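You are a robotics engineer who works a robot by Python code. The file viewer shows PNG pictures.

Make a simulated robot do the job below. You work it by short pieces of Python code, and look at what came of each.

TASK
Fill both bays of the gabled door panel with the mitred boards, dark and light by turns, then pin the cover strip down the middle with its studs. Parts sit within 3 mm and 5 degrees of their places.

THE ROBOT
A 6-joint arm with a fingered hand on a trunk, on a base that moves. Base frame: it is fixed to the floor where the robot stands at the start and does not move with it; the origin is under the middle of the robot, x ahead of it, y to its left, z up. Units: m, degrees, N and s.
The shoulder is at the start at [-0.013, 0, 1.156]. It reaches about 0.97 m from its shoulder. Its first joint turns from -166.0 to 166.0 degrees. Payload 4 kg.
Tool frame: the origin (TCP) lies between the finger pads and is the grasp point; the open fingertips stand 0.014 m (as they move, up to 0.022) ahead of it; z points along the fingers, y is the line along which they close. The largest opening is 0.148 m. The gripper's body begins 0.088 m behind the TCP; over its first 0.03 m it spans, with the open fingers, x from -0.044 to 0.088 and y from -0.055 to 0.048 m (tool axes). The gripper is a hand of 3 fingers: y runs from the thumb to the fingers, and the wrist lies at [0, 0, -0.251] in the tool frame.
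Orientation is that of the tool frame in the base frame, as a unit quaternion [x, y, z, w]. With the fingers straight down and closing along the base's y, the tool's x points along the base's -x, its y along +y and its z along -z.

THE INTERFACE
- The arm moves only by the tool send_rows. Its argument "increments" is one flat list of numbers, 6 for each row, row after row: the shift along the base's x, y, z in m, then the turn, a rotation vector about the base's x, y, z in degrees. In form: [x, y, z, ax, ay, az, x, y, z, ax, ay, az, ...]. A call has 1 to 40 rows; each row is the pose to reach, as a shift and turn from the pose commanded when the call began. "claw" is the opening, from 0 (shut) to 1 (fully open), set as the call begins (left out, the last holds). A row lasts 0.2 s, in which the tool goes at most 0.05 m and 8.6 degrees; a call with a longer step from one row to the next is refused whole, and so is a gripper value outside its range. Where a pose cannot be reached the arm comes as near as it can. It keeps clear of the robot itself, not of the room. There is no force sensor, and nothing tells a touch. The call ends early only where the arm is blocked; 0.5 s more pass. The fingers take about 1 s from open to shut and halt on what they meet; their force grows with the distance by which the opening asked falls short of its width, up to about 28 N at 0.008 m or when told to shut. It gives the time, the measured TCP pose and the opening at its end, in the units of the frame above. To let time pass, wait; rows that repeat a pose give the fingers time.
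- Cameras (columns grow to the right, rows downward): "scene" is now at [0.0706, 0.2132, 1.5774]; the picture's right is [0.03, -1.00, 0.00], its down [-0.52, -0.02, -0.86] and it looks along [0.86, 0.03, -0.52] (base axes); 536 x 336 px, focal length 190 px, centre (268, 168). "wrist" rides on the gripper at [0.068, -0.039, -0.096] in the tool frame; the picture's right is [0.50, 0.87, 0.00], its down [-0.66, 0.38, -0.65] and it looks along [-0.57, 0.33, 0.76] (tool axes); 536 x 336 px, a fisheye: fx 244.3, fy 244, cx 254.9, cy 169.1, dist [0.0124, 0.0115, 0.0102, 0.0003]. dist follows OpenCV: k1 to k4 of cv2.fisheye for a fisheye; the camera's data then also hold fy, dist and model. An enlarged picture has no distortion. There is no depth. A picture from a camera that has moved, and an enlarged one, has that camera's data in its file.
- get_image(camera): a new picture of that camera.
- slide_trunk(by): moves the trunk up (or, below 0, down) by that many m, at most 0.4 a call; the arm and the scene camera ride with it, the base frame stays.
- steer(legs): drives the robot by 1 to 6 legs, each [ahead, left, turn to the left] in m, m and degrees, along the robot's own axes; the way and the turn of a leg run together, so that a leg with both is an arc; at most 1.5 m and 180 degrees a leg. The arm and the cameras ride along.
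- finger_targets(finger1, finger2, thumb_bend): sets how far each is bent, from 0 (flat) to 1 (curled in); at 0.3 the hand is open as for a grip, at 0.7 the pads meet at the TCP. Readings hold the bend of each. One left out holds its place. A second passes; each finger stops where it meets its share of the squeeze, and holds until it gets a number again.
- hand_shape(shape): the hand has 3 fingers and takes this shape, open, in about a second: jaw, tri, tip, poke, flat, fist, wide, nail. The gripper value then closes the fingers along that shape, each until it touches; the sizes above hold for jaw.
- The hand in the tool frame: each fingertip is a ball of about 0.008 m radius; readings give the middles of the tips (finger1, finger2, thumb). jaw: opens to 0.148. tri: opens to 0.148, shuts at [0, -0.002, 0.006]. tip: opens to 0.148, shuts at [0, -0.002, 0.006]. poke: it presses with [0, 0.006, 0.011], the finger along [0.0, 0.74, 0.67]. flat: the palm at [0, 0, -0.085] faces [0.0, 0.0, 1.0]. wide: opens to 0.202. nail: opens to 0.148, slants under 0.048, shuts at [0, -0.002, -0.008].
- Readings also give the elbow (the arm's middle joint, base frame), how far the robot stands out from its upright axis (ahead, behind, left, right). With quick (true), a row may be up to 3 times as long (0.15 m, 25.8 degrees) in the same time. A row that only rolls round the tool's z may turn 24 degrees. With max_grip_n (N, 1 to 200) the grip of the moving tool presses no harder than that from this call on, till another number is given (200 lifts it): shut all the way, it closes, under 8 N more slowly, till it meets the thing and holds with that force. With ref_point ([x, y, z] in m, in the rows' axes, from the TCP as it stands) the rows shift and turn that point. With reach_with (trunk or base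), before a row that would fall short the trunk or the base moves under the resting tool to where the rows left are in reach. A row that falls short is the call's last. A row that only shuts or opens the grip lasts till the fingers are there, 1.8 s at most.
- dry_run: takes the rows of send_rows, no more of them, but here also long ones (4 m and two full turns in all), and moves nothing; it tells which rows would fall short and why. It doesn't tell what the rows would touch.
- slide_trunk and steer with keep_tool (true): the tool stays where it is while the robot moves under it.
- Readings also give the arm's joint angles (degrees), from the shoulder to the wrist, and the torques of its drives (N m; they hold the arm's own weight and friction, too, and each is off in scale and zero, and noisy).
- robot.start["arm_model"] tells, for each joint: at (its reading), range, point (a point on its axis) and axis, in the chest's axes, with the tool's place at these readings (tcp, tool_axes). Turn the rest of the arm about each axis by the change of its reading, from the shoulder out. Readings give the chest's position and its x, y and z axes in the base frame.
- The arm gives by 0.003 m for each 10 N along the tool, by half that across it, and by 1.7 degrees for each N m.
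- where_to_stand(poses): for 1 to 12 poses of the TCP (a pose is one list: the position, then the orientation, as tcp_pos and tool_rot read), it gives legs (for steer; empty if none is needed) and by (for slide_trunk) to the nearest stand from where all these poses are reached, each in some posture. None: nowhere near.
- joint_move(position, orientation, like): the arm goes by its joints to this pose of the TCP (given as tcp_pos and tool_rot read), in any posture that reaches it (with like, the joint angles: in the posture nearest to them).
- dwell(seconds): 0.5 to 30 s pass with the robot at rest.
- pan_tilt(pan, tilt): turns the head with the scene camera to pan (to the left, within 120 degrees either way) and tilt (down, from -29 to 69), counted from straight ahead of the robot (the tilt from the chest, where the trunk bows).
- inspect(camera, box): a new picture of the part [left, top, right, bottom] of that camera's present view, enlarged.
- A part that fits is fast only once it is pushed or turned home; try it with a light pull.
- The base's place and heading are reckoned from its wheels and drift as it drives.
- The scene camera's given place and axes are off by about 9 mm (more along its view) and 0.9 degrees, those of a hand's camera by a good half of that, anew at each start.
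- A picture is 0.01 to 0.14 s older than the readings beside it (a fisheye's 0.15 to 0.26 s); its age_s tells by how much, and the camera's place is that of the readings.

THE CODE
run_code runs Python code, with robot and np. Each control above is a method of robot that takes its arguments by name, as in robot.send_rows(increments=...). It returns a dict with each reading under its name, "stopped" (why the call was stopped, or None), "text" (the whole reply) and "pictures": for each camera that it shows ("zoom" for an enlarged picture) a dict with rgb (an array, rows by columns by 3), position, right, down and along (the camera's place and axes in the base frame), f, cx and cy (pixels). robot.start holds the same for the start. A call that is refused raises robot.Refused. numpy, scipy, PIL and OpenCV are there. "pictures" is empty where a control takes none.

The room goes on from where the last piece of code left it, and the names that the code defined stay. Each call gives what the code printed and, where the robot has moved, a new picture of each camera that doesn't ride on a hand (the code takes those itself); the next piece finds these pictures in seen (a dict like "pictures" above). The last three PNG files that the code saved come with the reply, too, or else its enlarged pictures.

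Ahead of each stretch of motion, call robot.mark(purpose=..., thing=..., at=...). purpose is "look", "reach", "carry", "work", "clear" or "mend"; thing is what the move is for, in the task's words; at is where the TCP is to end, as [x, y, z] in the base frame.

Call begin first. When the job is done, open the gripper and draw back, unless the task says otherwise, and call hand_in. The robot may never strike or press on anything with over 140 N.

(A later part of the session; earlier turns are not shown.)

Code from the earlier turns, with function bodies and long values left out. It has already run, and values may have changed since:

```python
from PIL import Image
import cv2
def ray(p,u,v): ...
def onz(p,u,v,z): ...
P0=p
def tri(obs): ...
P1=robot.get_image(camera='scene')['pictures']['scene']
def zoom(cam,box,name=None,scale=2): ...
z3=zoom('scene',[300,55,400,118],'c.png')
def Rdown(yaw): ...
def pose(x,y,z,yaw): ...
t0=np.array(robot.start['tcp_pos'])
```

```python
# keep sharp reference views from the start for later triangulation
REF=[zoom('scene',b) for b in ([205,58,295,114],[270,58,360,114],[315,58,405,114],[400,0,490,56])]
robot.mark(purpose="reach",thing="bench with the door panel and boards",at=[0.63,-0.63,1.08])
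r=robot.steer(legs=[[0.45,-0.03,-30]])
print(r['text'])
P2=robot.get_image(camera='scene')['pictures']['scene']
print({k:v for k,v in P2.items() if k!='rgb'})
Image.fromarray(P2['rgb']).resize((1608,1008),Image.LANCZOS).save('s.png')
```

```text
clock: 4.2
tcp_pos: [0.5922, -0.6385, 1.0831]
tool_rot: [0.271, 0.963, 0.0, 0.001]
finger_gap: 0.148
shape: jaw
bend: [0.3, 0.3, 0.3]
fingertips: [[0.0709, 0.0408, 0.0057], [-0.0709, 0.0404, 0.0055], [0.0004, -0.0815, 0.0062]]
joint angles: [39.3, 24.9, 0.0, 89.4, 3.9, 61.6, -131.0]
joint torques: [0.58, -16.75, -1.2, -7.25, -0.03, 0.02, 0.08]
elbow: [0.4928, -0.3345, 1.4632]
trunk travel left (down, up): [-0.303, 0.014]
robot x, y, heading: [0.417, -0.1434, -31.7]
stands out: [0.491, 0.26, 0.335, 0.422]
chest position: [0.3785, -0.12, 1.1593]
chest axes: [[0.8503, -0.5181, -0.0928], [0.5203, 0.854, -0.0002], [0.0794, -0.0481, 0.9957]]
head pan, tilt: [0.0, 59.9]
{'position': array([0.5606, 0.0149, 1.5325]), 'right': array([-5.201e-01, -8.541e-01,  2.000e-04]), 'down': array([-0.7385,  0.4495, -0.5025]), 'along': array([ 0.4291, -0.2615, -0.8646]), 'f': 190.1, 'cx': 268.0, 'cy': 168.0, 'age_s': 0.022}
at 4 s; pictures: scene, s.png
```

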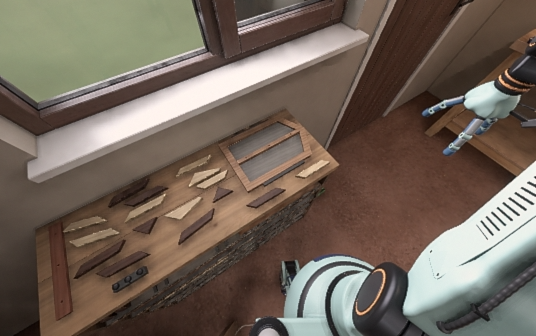

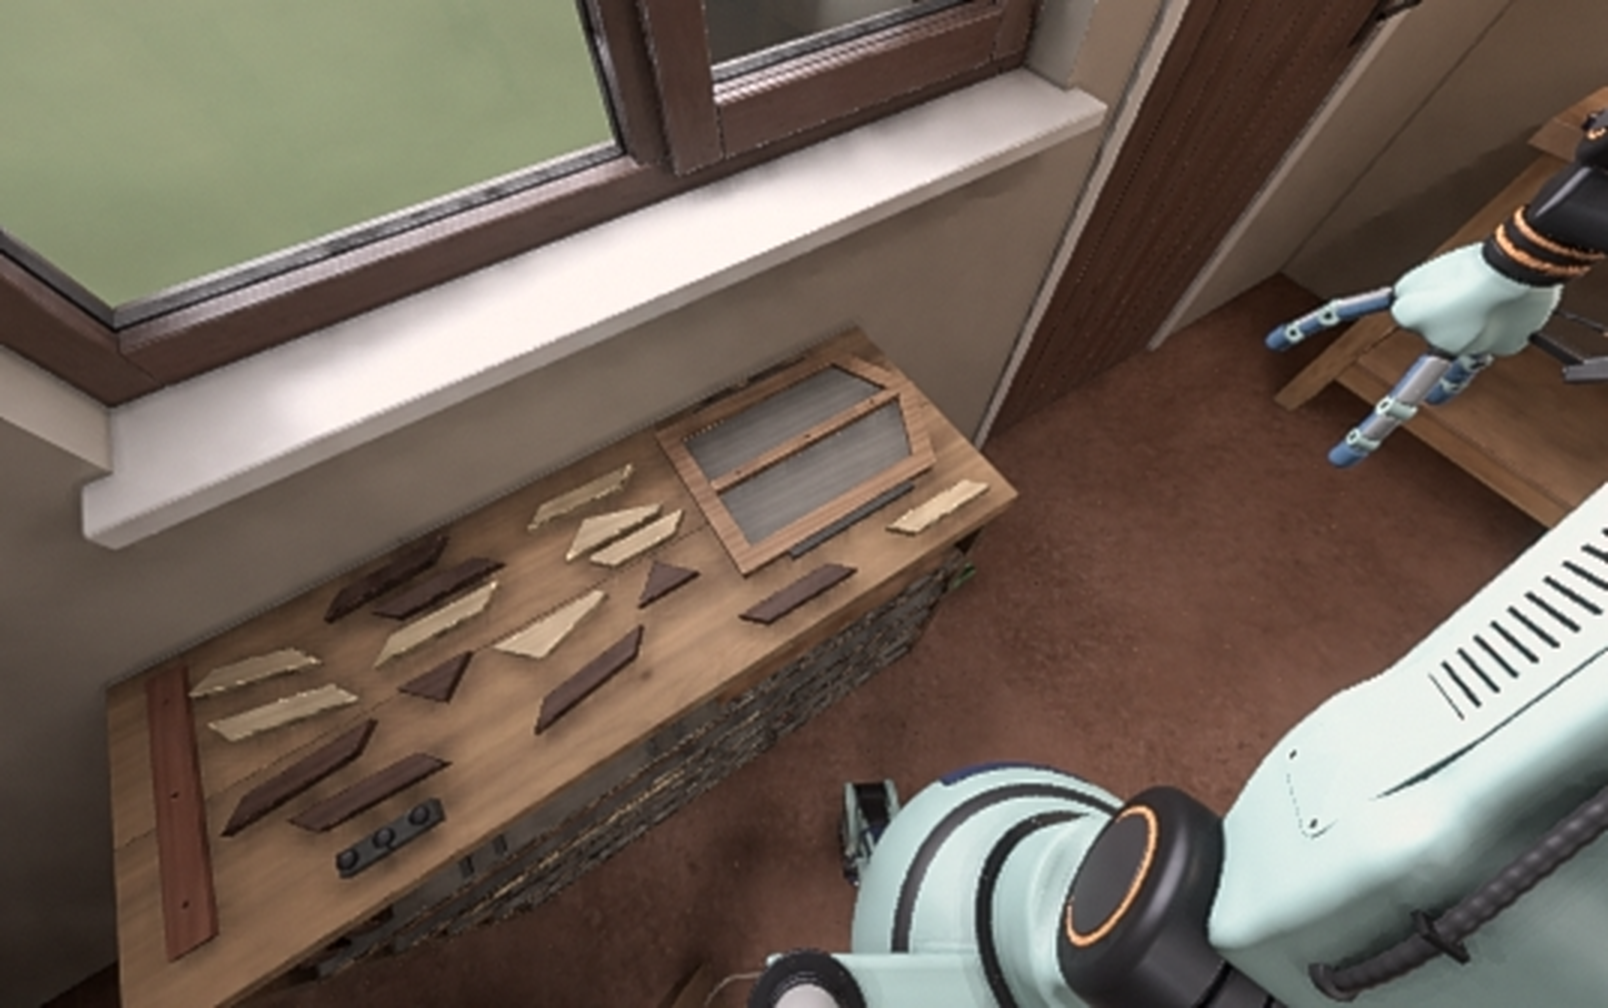

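```python
def proj(p,X):
    X=np.atleast_2d(X)-np.array(p['position'])
    x=X@np.array(p['right']);y=X@np.array(p['down']);z=X@np.array(p['along'])
    if p.get('dist') is not None:
        r=np.hypot(x,y);th=np.arctan2(r,z);k=p['dist']
        td=th*(1+k[0]*th**2+k[1]*th**4+k[2]*th**6+k[3]*th**8)
        s=td/np.maximum(r,1e-9)
        return np.c_[p['cx']+p['f']*x*s,p['cy']+p.get('fy',p['f'])*y*s]
    return np.c_[p['cx']+p['f']*x/z,p['cy']+p['f']*y/z]
def tiles(xr,yr,z):
    P=robot.get_image(camera='scene')['pictures']['scene']
    gx,gy=np.meshgrid(np.linspace(*xr,60),np.linspace(*yr,120))
    uv=proj(P,np.c_[gx.ravel(),gy.ravel(),np.full(gx.size,z)])
    uv=uv[(uv[:,0]>=0)&(uv[:,0]<536)&(uv[:,1]>=0)&(uv[:,1]<336)]
    u0,v0=uv.min(0)-1
    cells=set((int((u-u0)//84),int((v-v0)//51)) for u,v in uv)
    T=[]
    for i,j in sorted(cells):
        l=int(np.clip(u0+i*84-2,0,536-89));t=int(np.clip(v0+j*51-2,0,336-56))
        T.append(zoom('scene',[l,t,l+89,t+56]))
    return T
def ortho(T,xr,yr,z,res=0.0005,fix=None):
    # picture: up = +x, left = +y
    xs=np.arange(xr[1],xr[0],-res);ys=np.arange(yr[1],yr[0],-res)
    gy,gx=np.meshgrid(ys,xs);X=np.c_[gx.ravel(),gy.ravel(),np.full(gx.size,z)]
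    out=np.zeros(gx.shape+(3,),np.float32);W=np.zeros(gx.shape,np.float32)
    for p in T:
        q=fix(p) if fix else p
        uv=proj(q,X).astype(np.float32);u=uv[:,0].reshape(gx.shape);v=uv[:,1].reshape(gx.shape)
        h,w_=p['rgb'].shape[:2]
        wt=np.clip(np.minimum(np.minimum(u,w_-1-u),np.minimum(v,h-1-v)),0,10)
        if wt.max()==0: continue
        im=cv2.remap(p['rgb'],u-0.5,v-0.5,cv2.INTER_CUBIC,borderMode=cv2.BORDER_REPLICATE)
        out+=im*wt[...,None];W+=wt
    return (out/np.maximum(W,1e-6)[...,None]).clip(0,255).astype(np.uint8)
print('sill L',tri([(P1,655/3,62/3),(P2,85/3,532/3)]))
print('sill R',tri([(P1,1450/3,40/3),(P2,1106/3,108/3)]))
print('bench FR',tri([(P1,1196/3,331/3),(P2,1018/3,493/3)]))
print('bench BR',tri([(P1,1125/3,190/3),(P2,855/3,326/3)]))
print('panel',tri([(z3,190/2,141/2),(P2,681/3,438/3)]),tri([(z3,257/2,402/2),(P2,752/3,546/3)]))
T2=tiles((0.72,1.22),(-0.5,0.68),0.85);print(len(T2))
o=ortho(T2,(0.70,1.22),(-0.5,0.68),0.85,0.0007)
Image.fromarray(o).save('o.png')
```

```text
sill L (array([1.08148378, 0.43579989, 1.10082336]), array([0.0109, 0.0109]))
sill R (array([ 1.05105927, -0.73834505,  1.15172046]), array([0.002, 0.002]))
bench FR (array([ 0.75368734, -0.43567442,  0.87043271]), array([0.0059, 0.0059]))
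bench BR (array([ 1.12448783, -0.4183745 ,  0.88173381]), array([0.0058, 0.0058]))
panel (array([ 1.06945533, -0.07999448,  0.88273843]), array([0.01, 0.01])) (array([ 0.87011434, -0.0864658 ,  0.87723004]), array([0.0085, 0.0085]))
17
at 4 s; pictures: o.png
```

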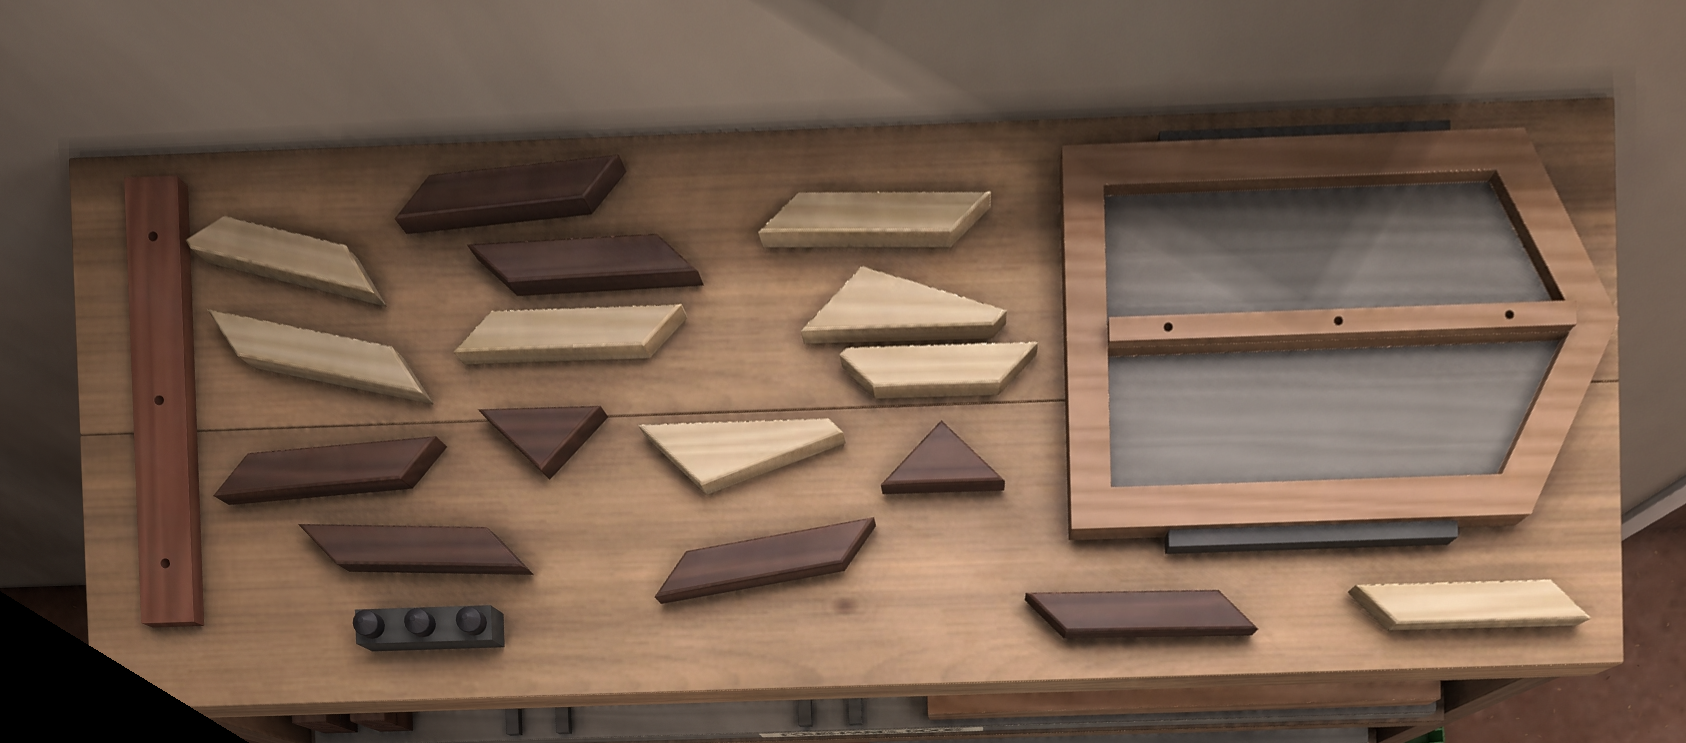

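```python
def state():
    return robot.get_image(camera='scene')
R_=r
def rz(a): 
    a=np.radians(a);return np.array([[np.cos(a),-np.sin(a)],[np.sin(a),np.cos(a)]])
cur=np.array(R_['robot x, y, heading']);t0=np.array(R_['tcp_pos'])
def as_now(X,stand):
    rel=rz(-stand[2])@(np.array(X[:2])-stand[:2]); w=cur[:2]+rz(cur[2])@rel; return np.r_[w,X[2]]
for h in (-32,-25,-20):
    st=np.array([0.472,0.025,h])
    for n,X in dict(stud=(0.785,0.41,0.90),studup=(0.785,0.41,0.96),strip=(0.924,0.545,0.875),stripup=(0.924,0.545,0.93),trap=(1.022,0.461,0.875),quad=(1.045,-0.347,0.875),d=(0.83,0.39,0.93),fr=(0.79,-0.11,0.875),tri=(0.885,0.02,0.875)).items():
        tgt=as_now(X,st);mid=as_now((0.95,0,0.95),st)
        q=robot.dry_run(increments=list(mid-t0)+[0,0,0]+list(tgt-t0)+[0,0,0]); 
        if not q['text'].startswith('every'): print(h,n,q['text'].split('\n')[0][:160])
for x in (1.12,1.14,1.16,1.18):
    q=robot.where_to_stand(poses=[pose(x,-0.05,0.88,90)]);L=q['legs']
    print(x,L, None if not L else cur[:2]+rz(cur[2])@np.array(L[0][:2]))
```

```text
1.12 None None
1.14 None None
1.16 None None
1.18 None None
at 4 s; pictures: scene
```

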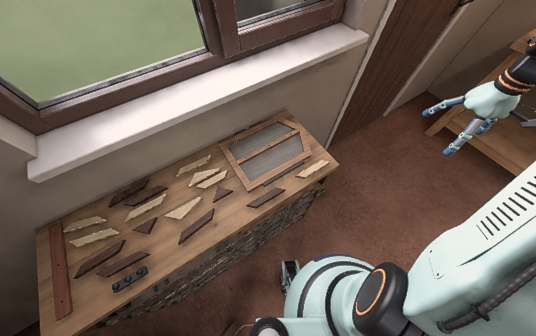

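```python
d=rz(-(cur[2]+2))@(np.array([0.466,0.025])-cur[:2]);print(d)
robot.mark(purpose="reach",thing="bench with the door panel and boards",at=[0.68,-0.46,1.08])
R_=robot.steer(legs=[[float(d[0]),float(d[1]),4]])
print(R_['text'])
P3=robot.get_image(camera='scene')['pictures']['scene']
print({k:v for k,v in P3.items() if k!='rgb'})
Image.fromarray(P3['rgb']).resize((1608,1008),Image.LANCZOS).save('s.png')
```

```text
[-0.0408723   0.17055502]
clock: 6.4
tcp_pos: [0.6771, -0.4587, 1.0811]
tool_rot: [0.234, 0.972, 0.0, 0.0]
finger_gap: 0.148
shape: jaw
bend: [0.3, 0.3, 0.3]
fingertips: [[0.0709, 0.0408, 0.0057], [-0.0709, 0.0404, 0.0055], [0.0004, -0.0815, 0.0062]]
joint angles: [39.3, 25.0, 0.0, 89.4, 3.9, 61.5, -131.0]
joint torques: [0.97, -17.07, -1.49, -7.46, -0.06, 0.23, 0.09]
elbow: [0.5553, -0.1604, 1.4632]
trunk travel left (down, up): [-0.303, 0.014]
robot x, y, heading: [0.4649, 0.0233, -26.9]
stands out: [0.492, 0.26, 0.334, 0.423]
chest position: [0.4244, 0.0421, 1.1579]
chest axes: [[0.8865, -0.4532, -0.0936], [0.4552, 0.8904, 0.0005], [0.0831, -0.0431, 0.9956]]
head pan, tilt: [0.0, 59.9]
{'position': array([0.5964, 0.1904, 1.5328]), 'right': array([-4.551e-01, -8.904e-01, -5.000e-04]), 'down': array([-0.7703,  0.394 , -0.5014]), 'along': array([ 0.4466, -0.2277, -0.8652]), 'f': 190.1, 'cx': 268.0, 'cy': 168.0, 'age_s': 0.045}
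at 6 s; pictures: scene, s.png
```

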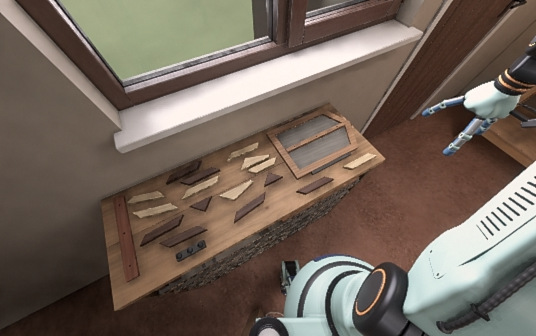

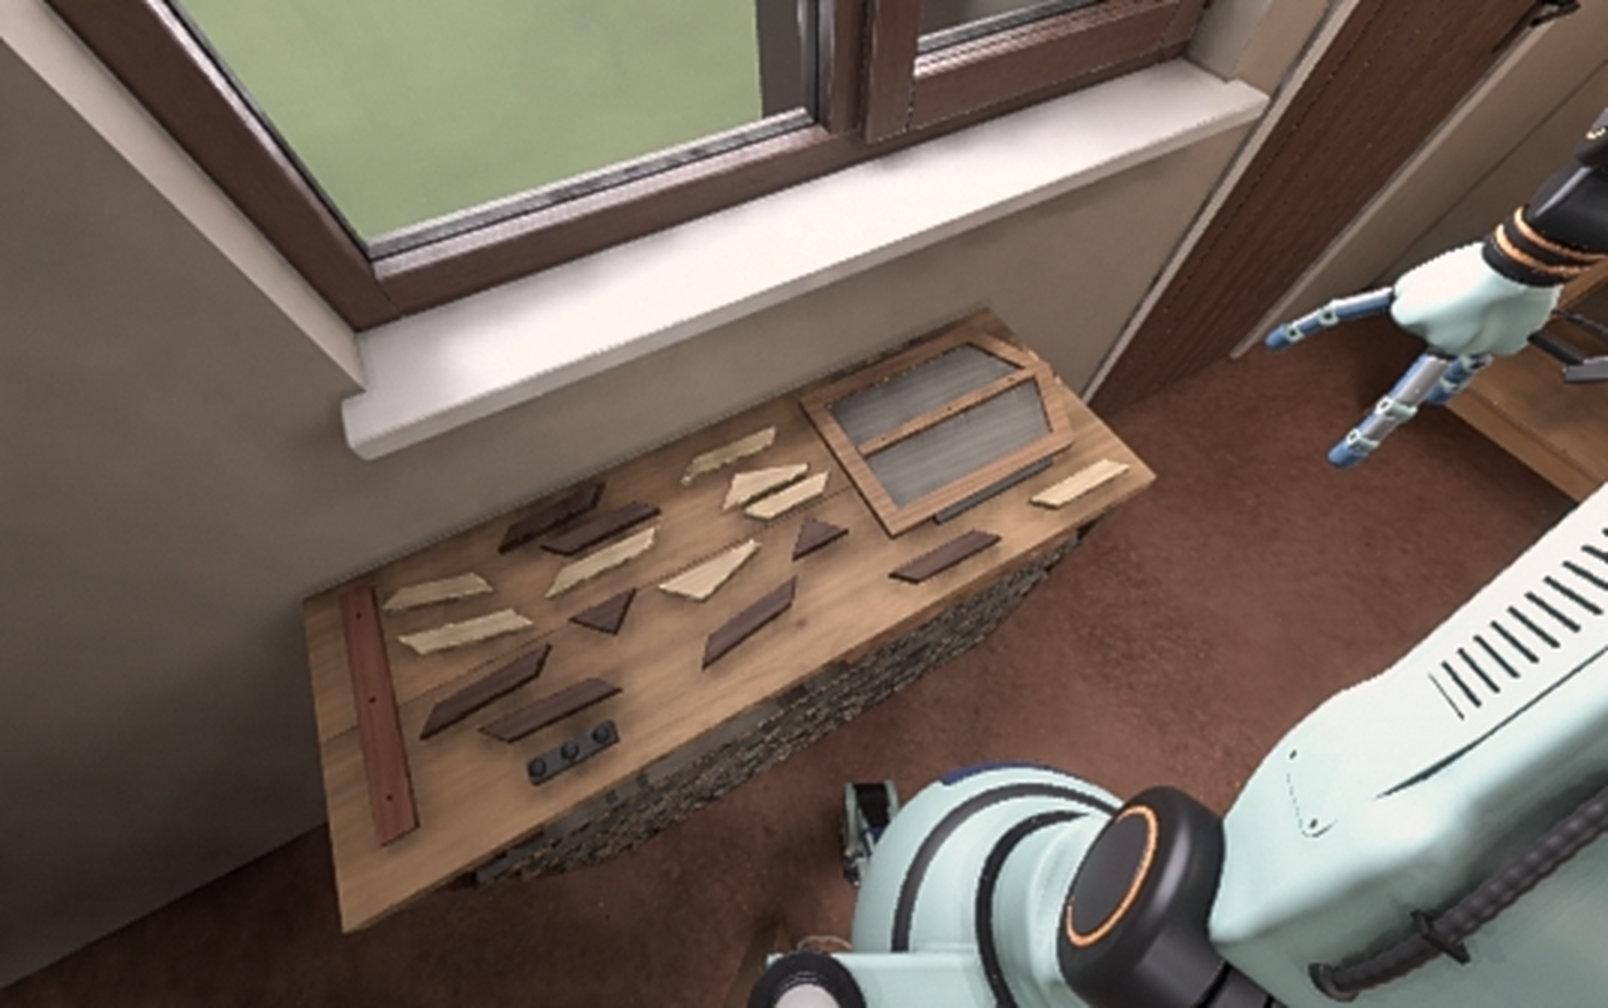

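```python
T3=tiles((0.72,1.16),(-0.47,0.64),0.875);print(len(T3))
o=ortho(T3,(0.70,1.16),(-0.47,0.65),0.875,0.0006)
Image.fromarray(o).save('o.png')
Wr=robot.get_image(camera='wrist');W3=Wr['pictures']['wrist']
print(Wr.keys())
Image.fromarray(W3['rgb']).resize((1608,1008),Image.LANCZOS).save('w.png')
H3=zoom('scene',[415,100,504,160],'a.png')
print(H3['f'],H3['cx'],H3['cy'],H3['rgb'].shape)
```

```text
13
dict_keys(['stopped', 'text', 'taken', 'pictures'])
1064.8 -804.4 380.8 (336, 536, 3)
at 6 s; pictures: o.png, w.png, a.png
```

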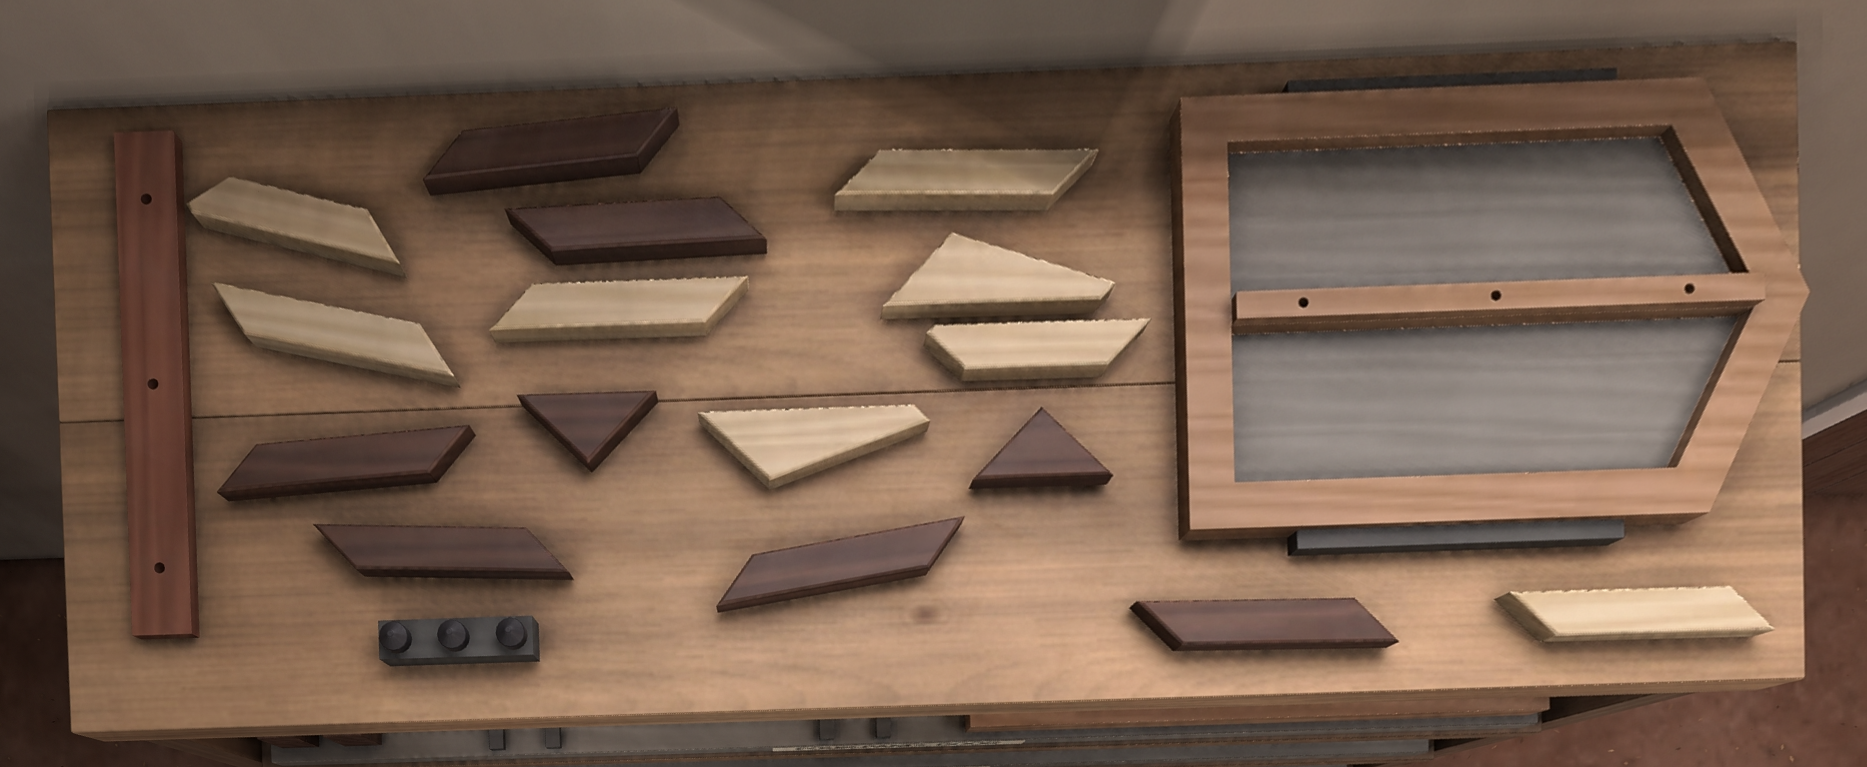

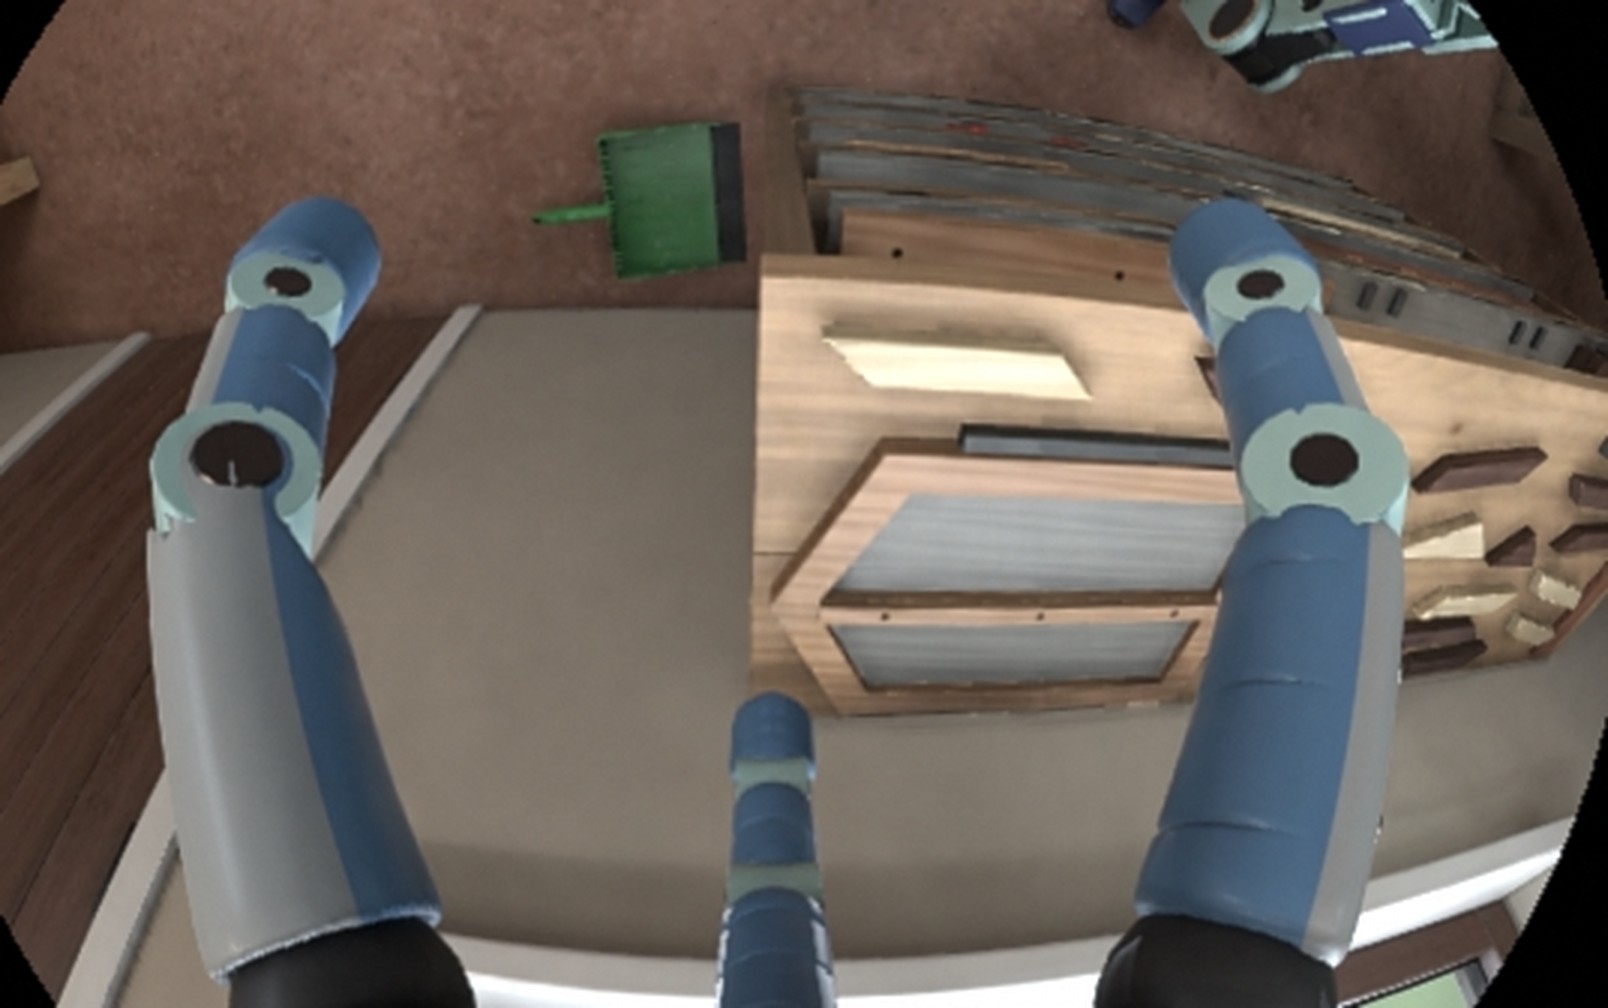

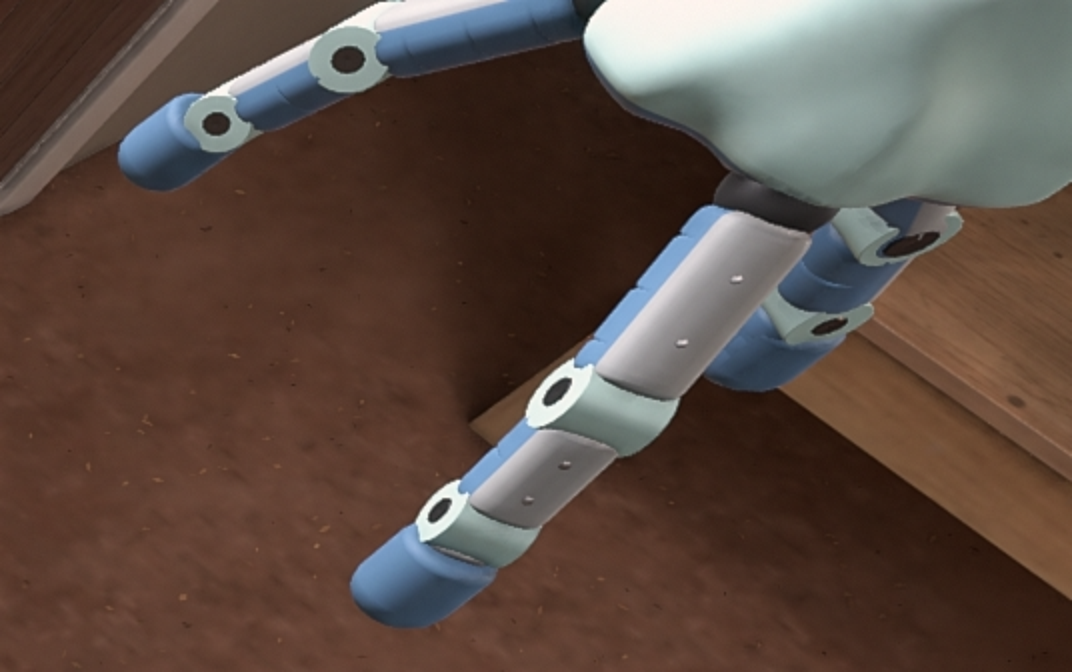

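```python
def gam(im,g=0.7): return (255*(im/255.)**g).astype(np.uint8)
Image.fromarray(gam(ortho(T3,(0.85,1.09),(-0.06,0.25),0.875,0.00022))).save('a.png')
Image.fromarray(gam(ortho(T3,(0.74,1.10),(0.28,0.62),0.875,0.00028))).save('b.png')
WZ3=[zoom('wrist',b) for b in ([245,140,335,240],[320,140,420,240],[245,80,375,150])]
Image.fromarray(np.hstack([WZ3[0]['rgb'],WZ3[1]['rgb'],WZ3[2]['rgb']])).save('c.png')
print([(z['f'],z['cx'],z['cy'],z['rgb'].shape,z['along']) for z in WZ3])
```

```text
[(1236.4, 77.8, 153.2, (536, 536, 3), array([ 0.652 ,  0.0337, -0.7574])), (984.8, -269.2, 163.7, (536, 536, 3), array([ 0.652 ,  0.0337, -0.7574])), (891.1, 37.6, 487.8, (536, 536, 3), array([ 0.652 ,  0.0337, -0.7574]))]
at 6 s; pictures: a.png, b.png, c.png
```

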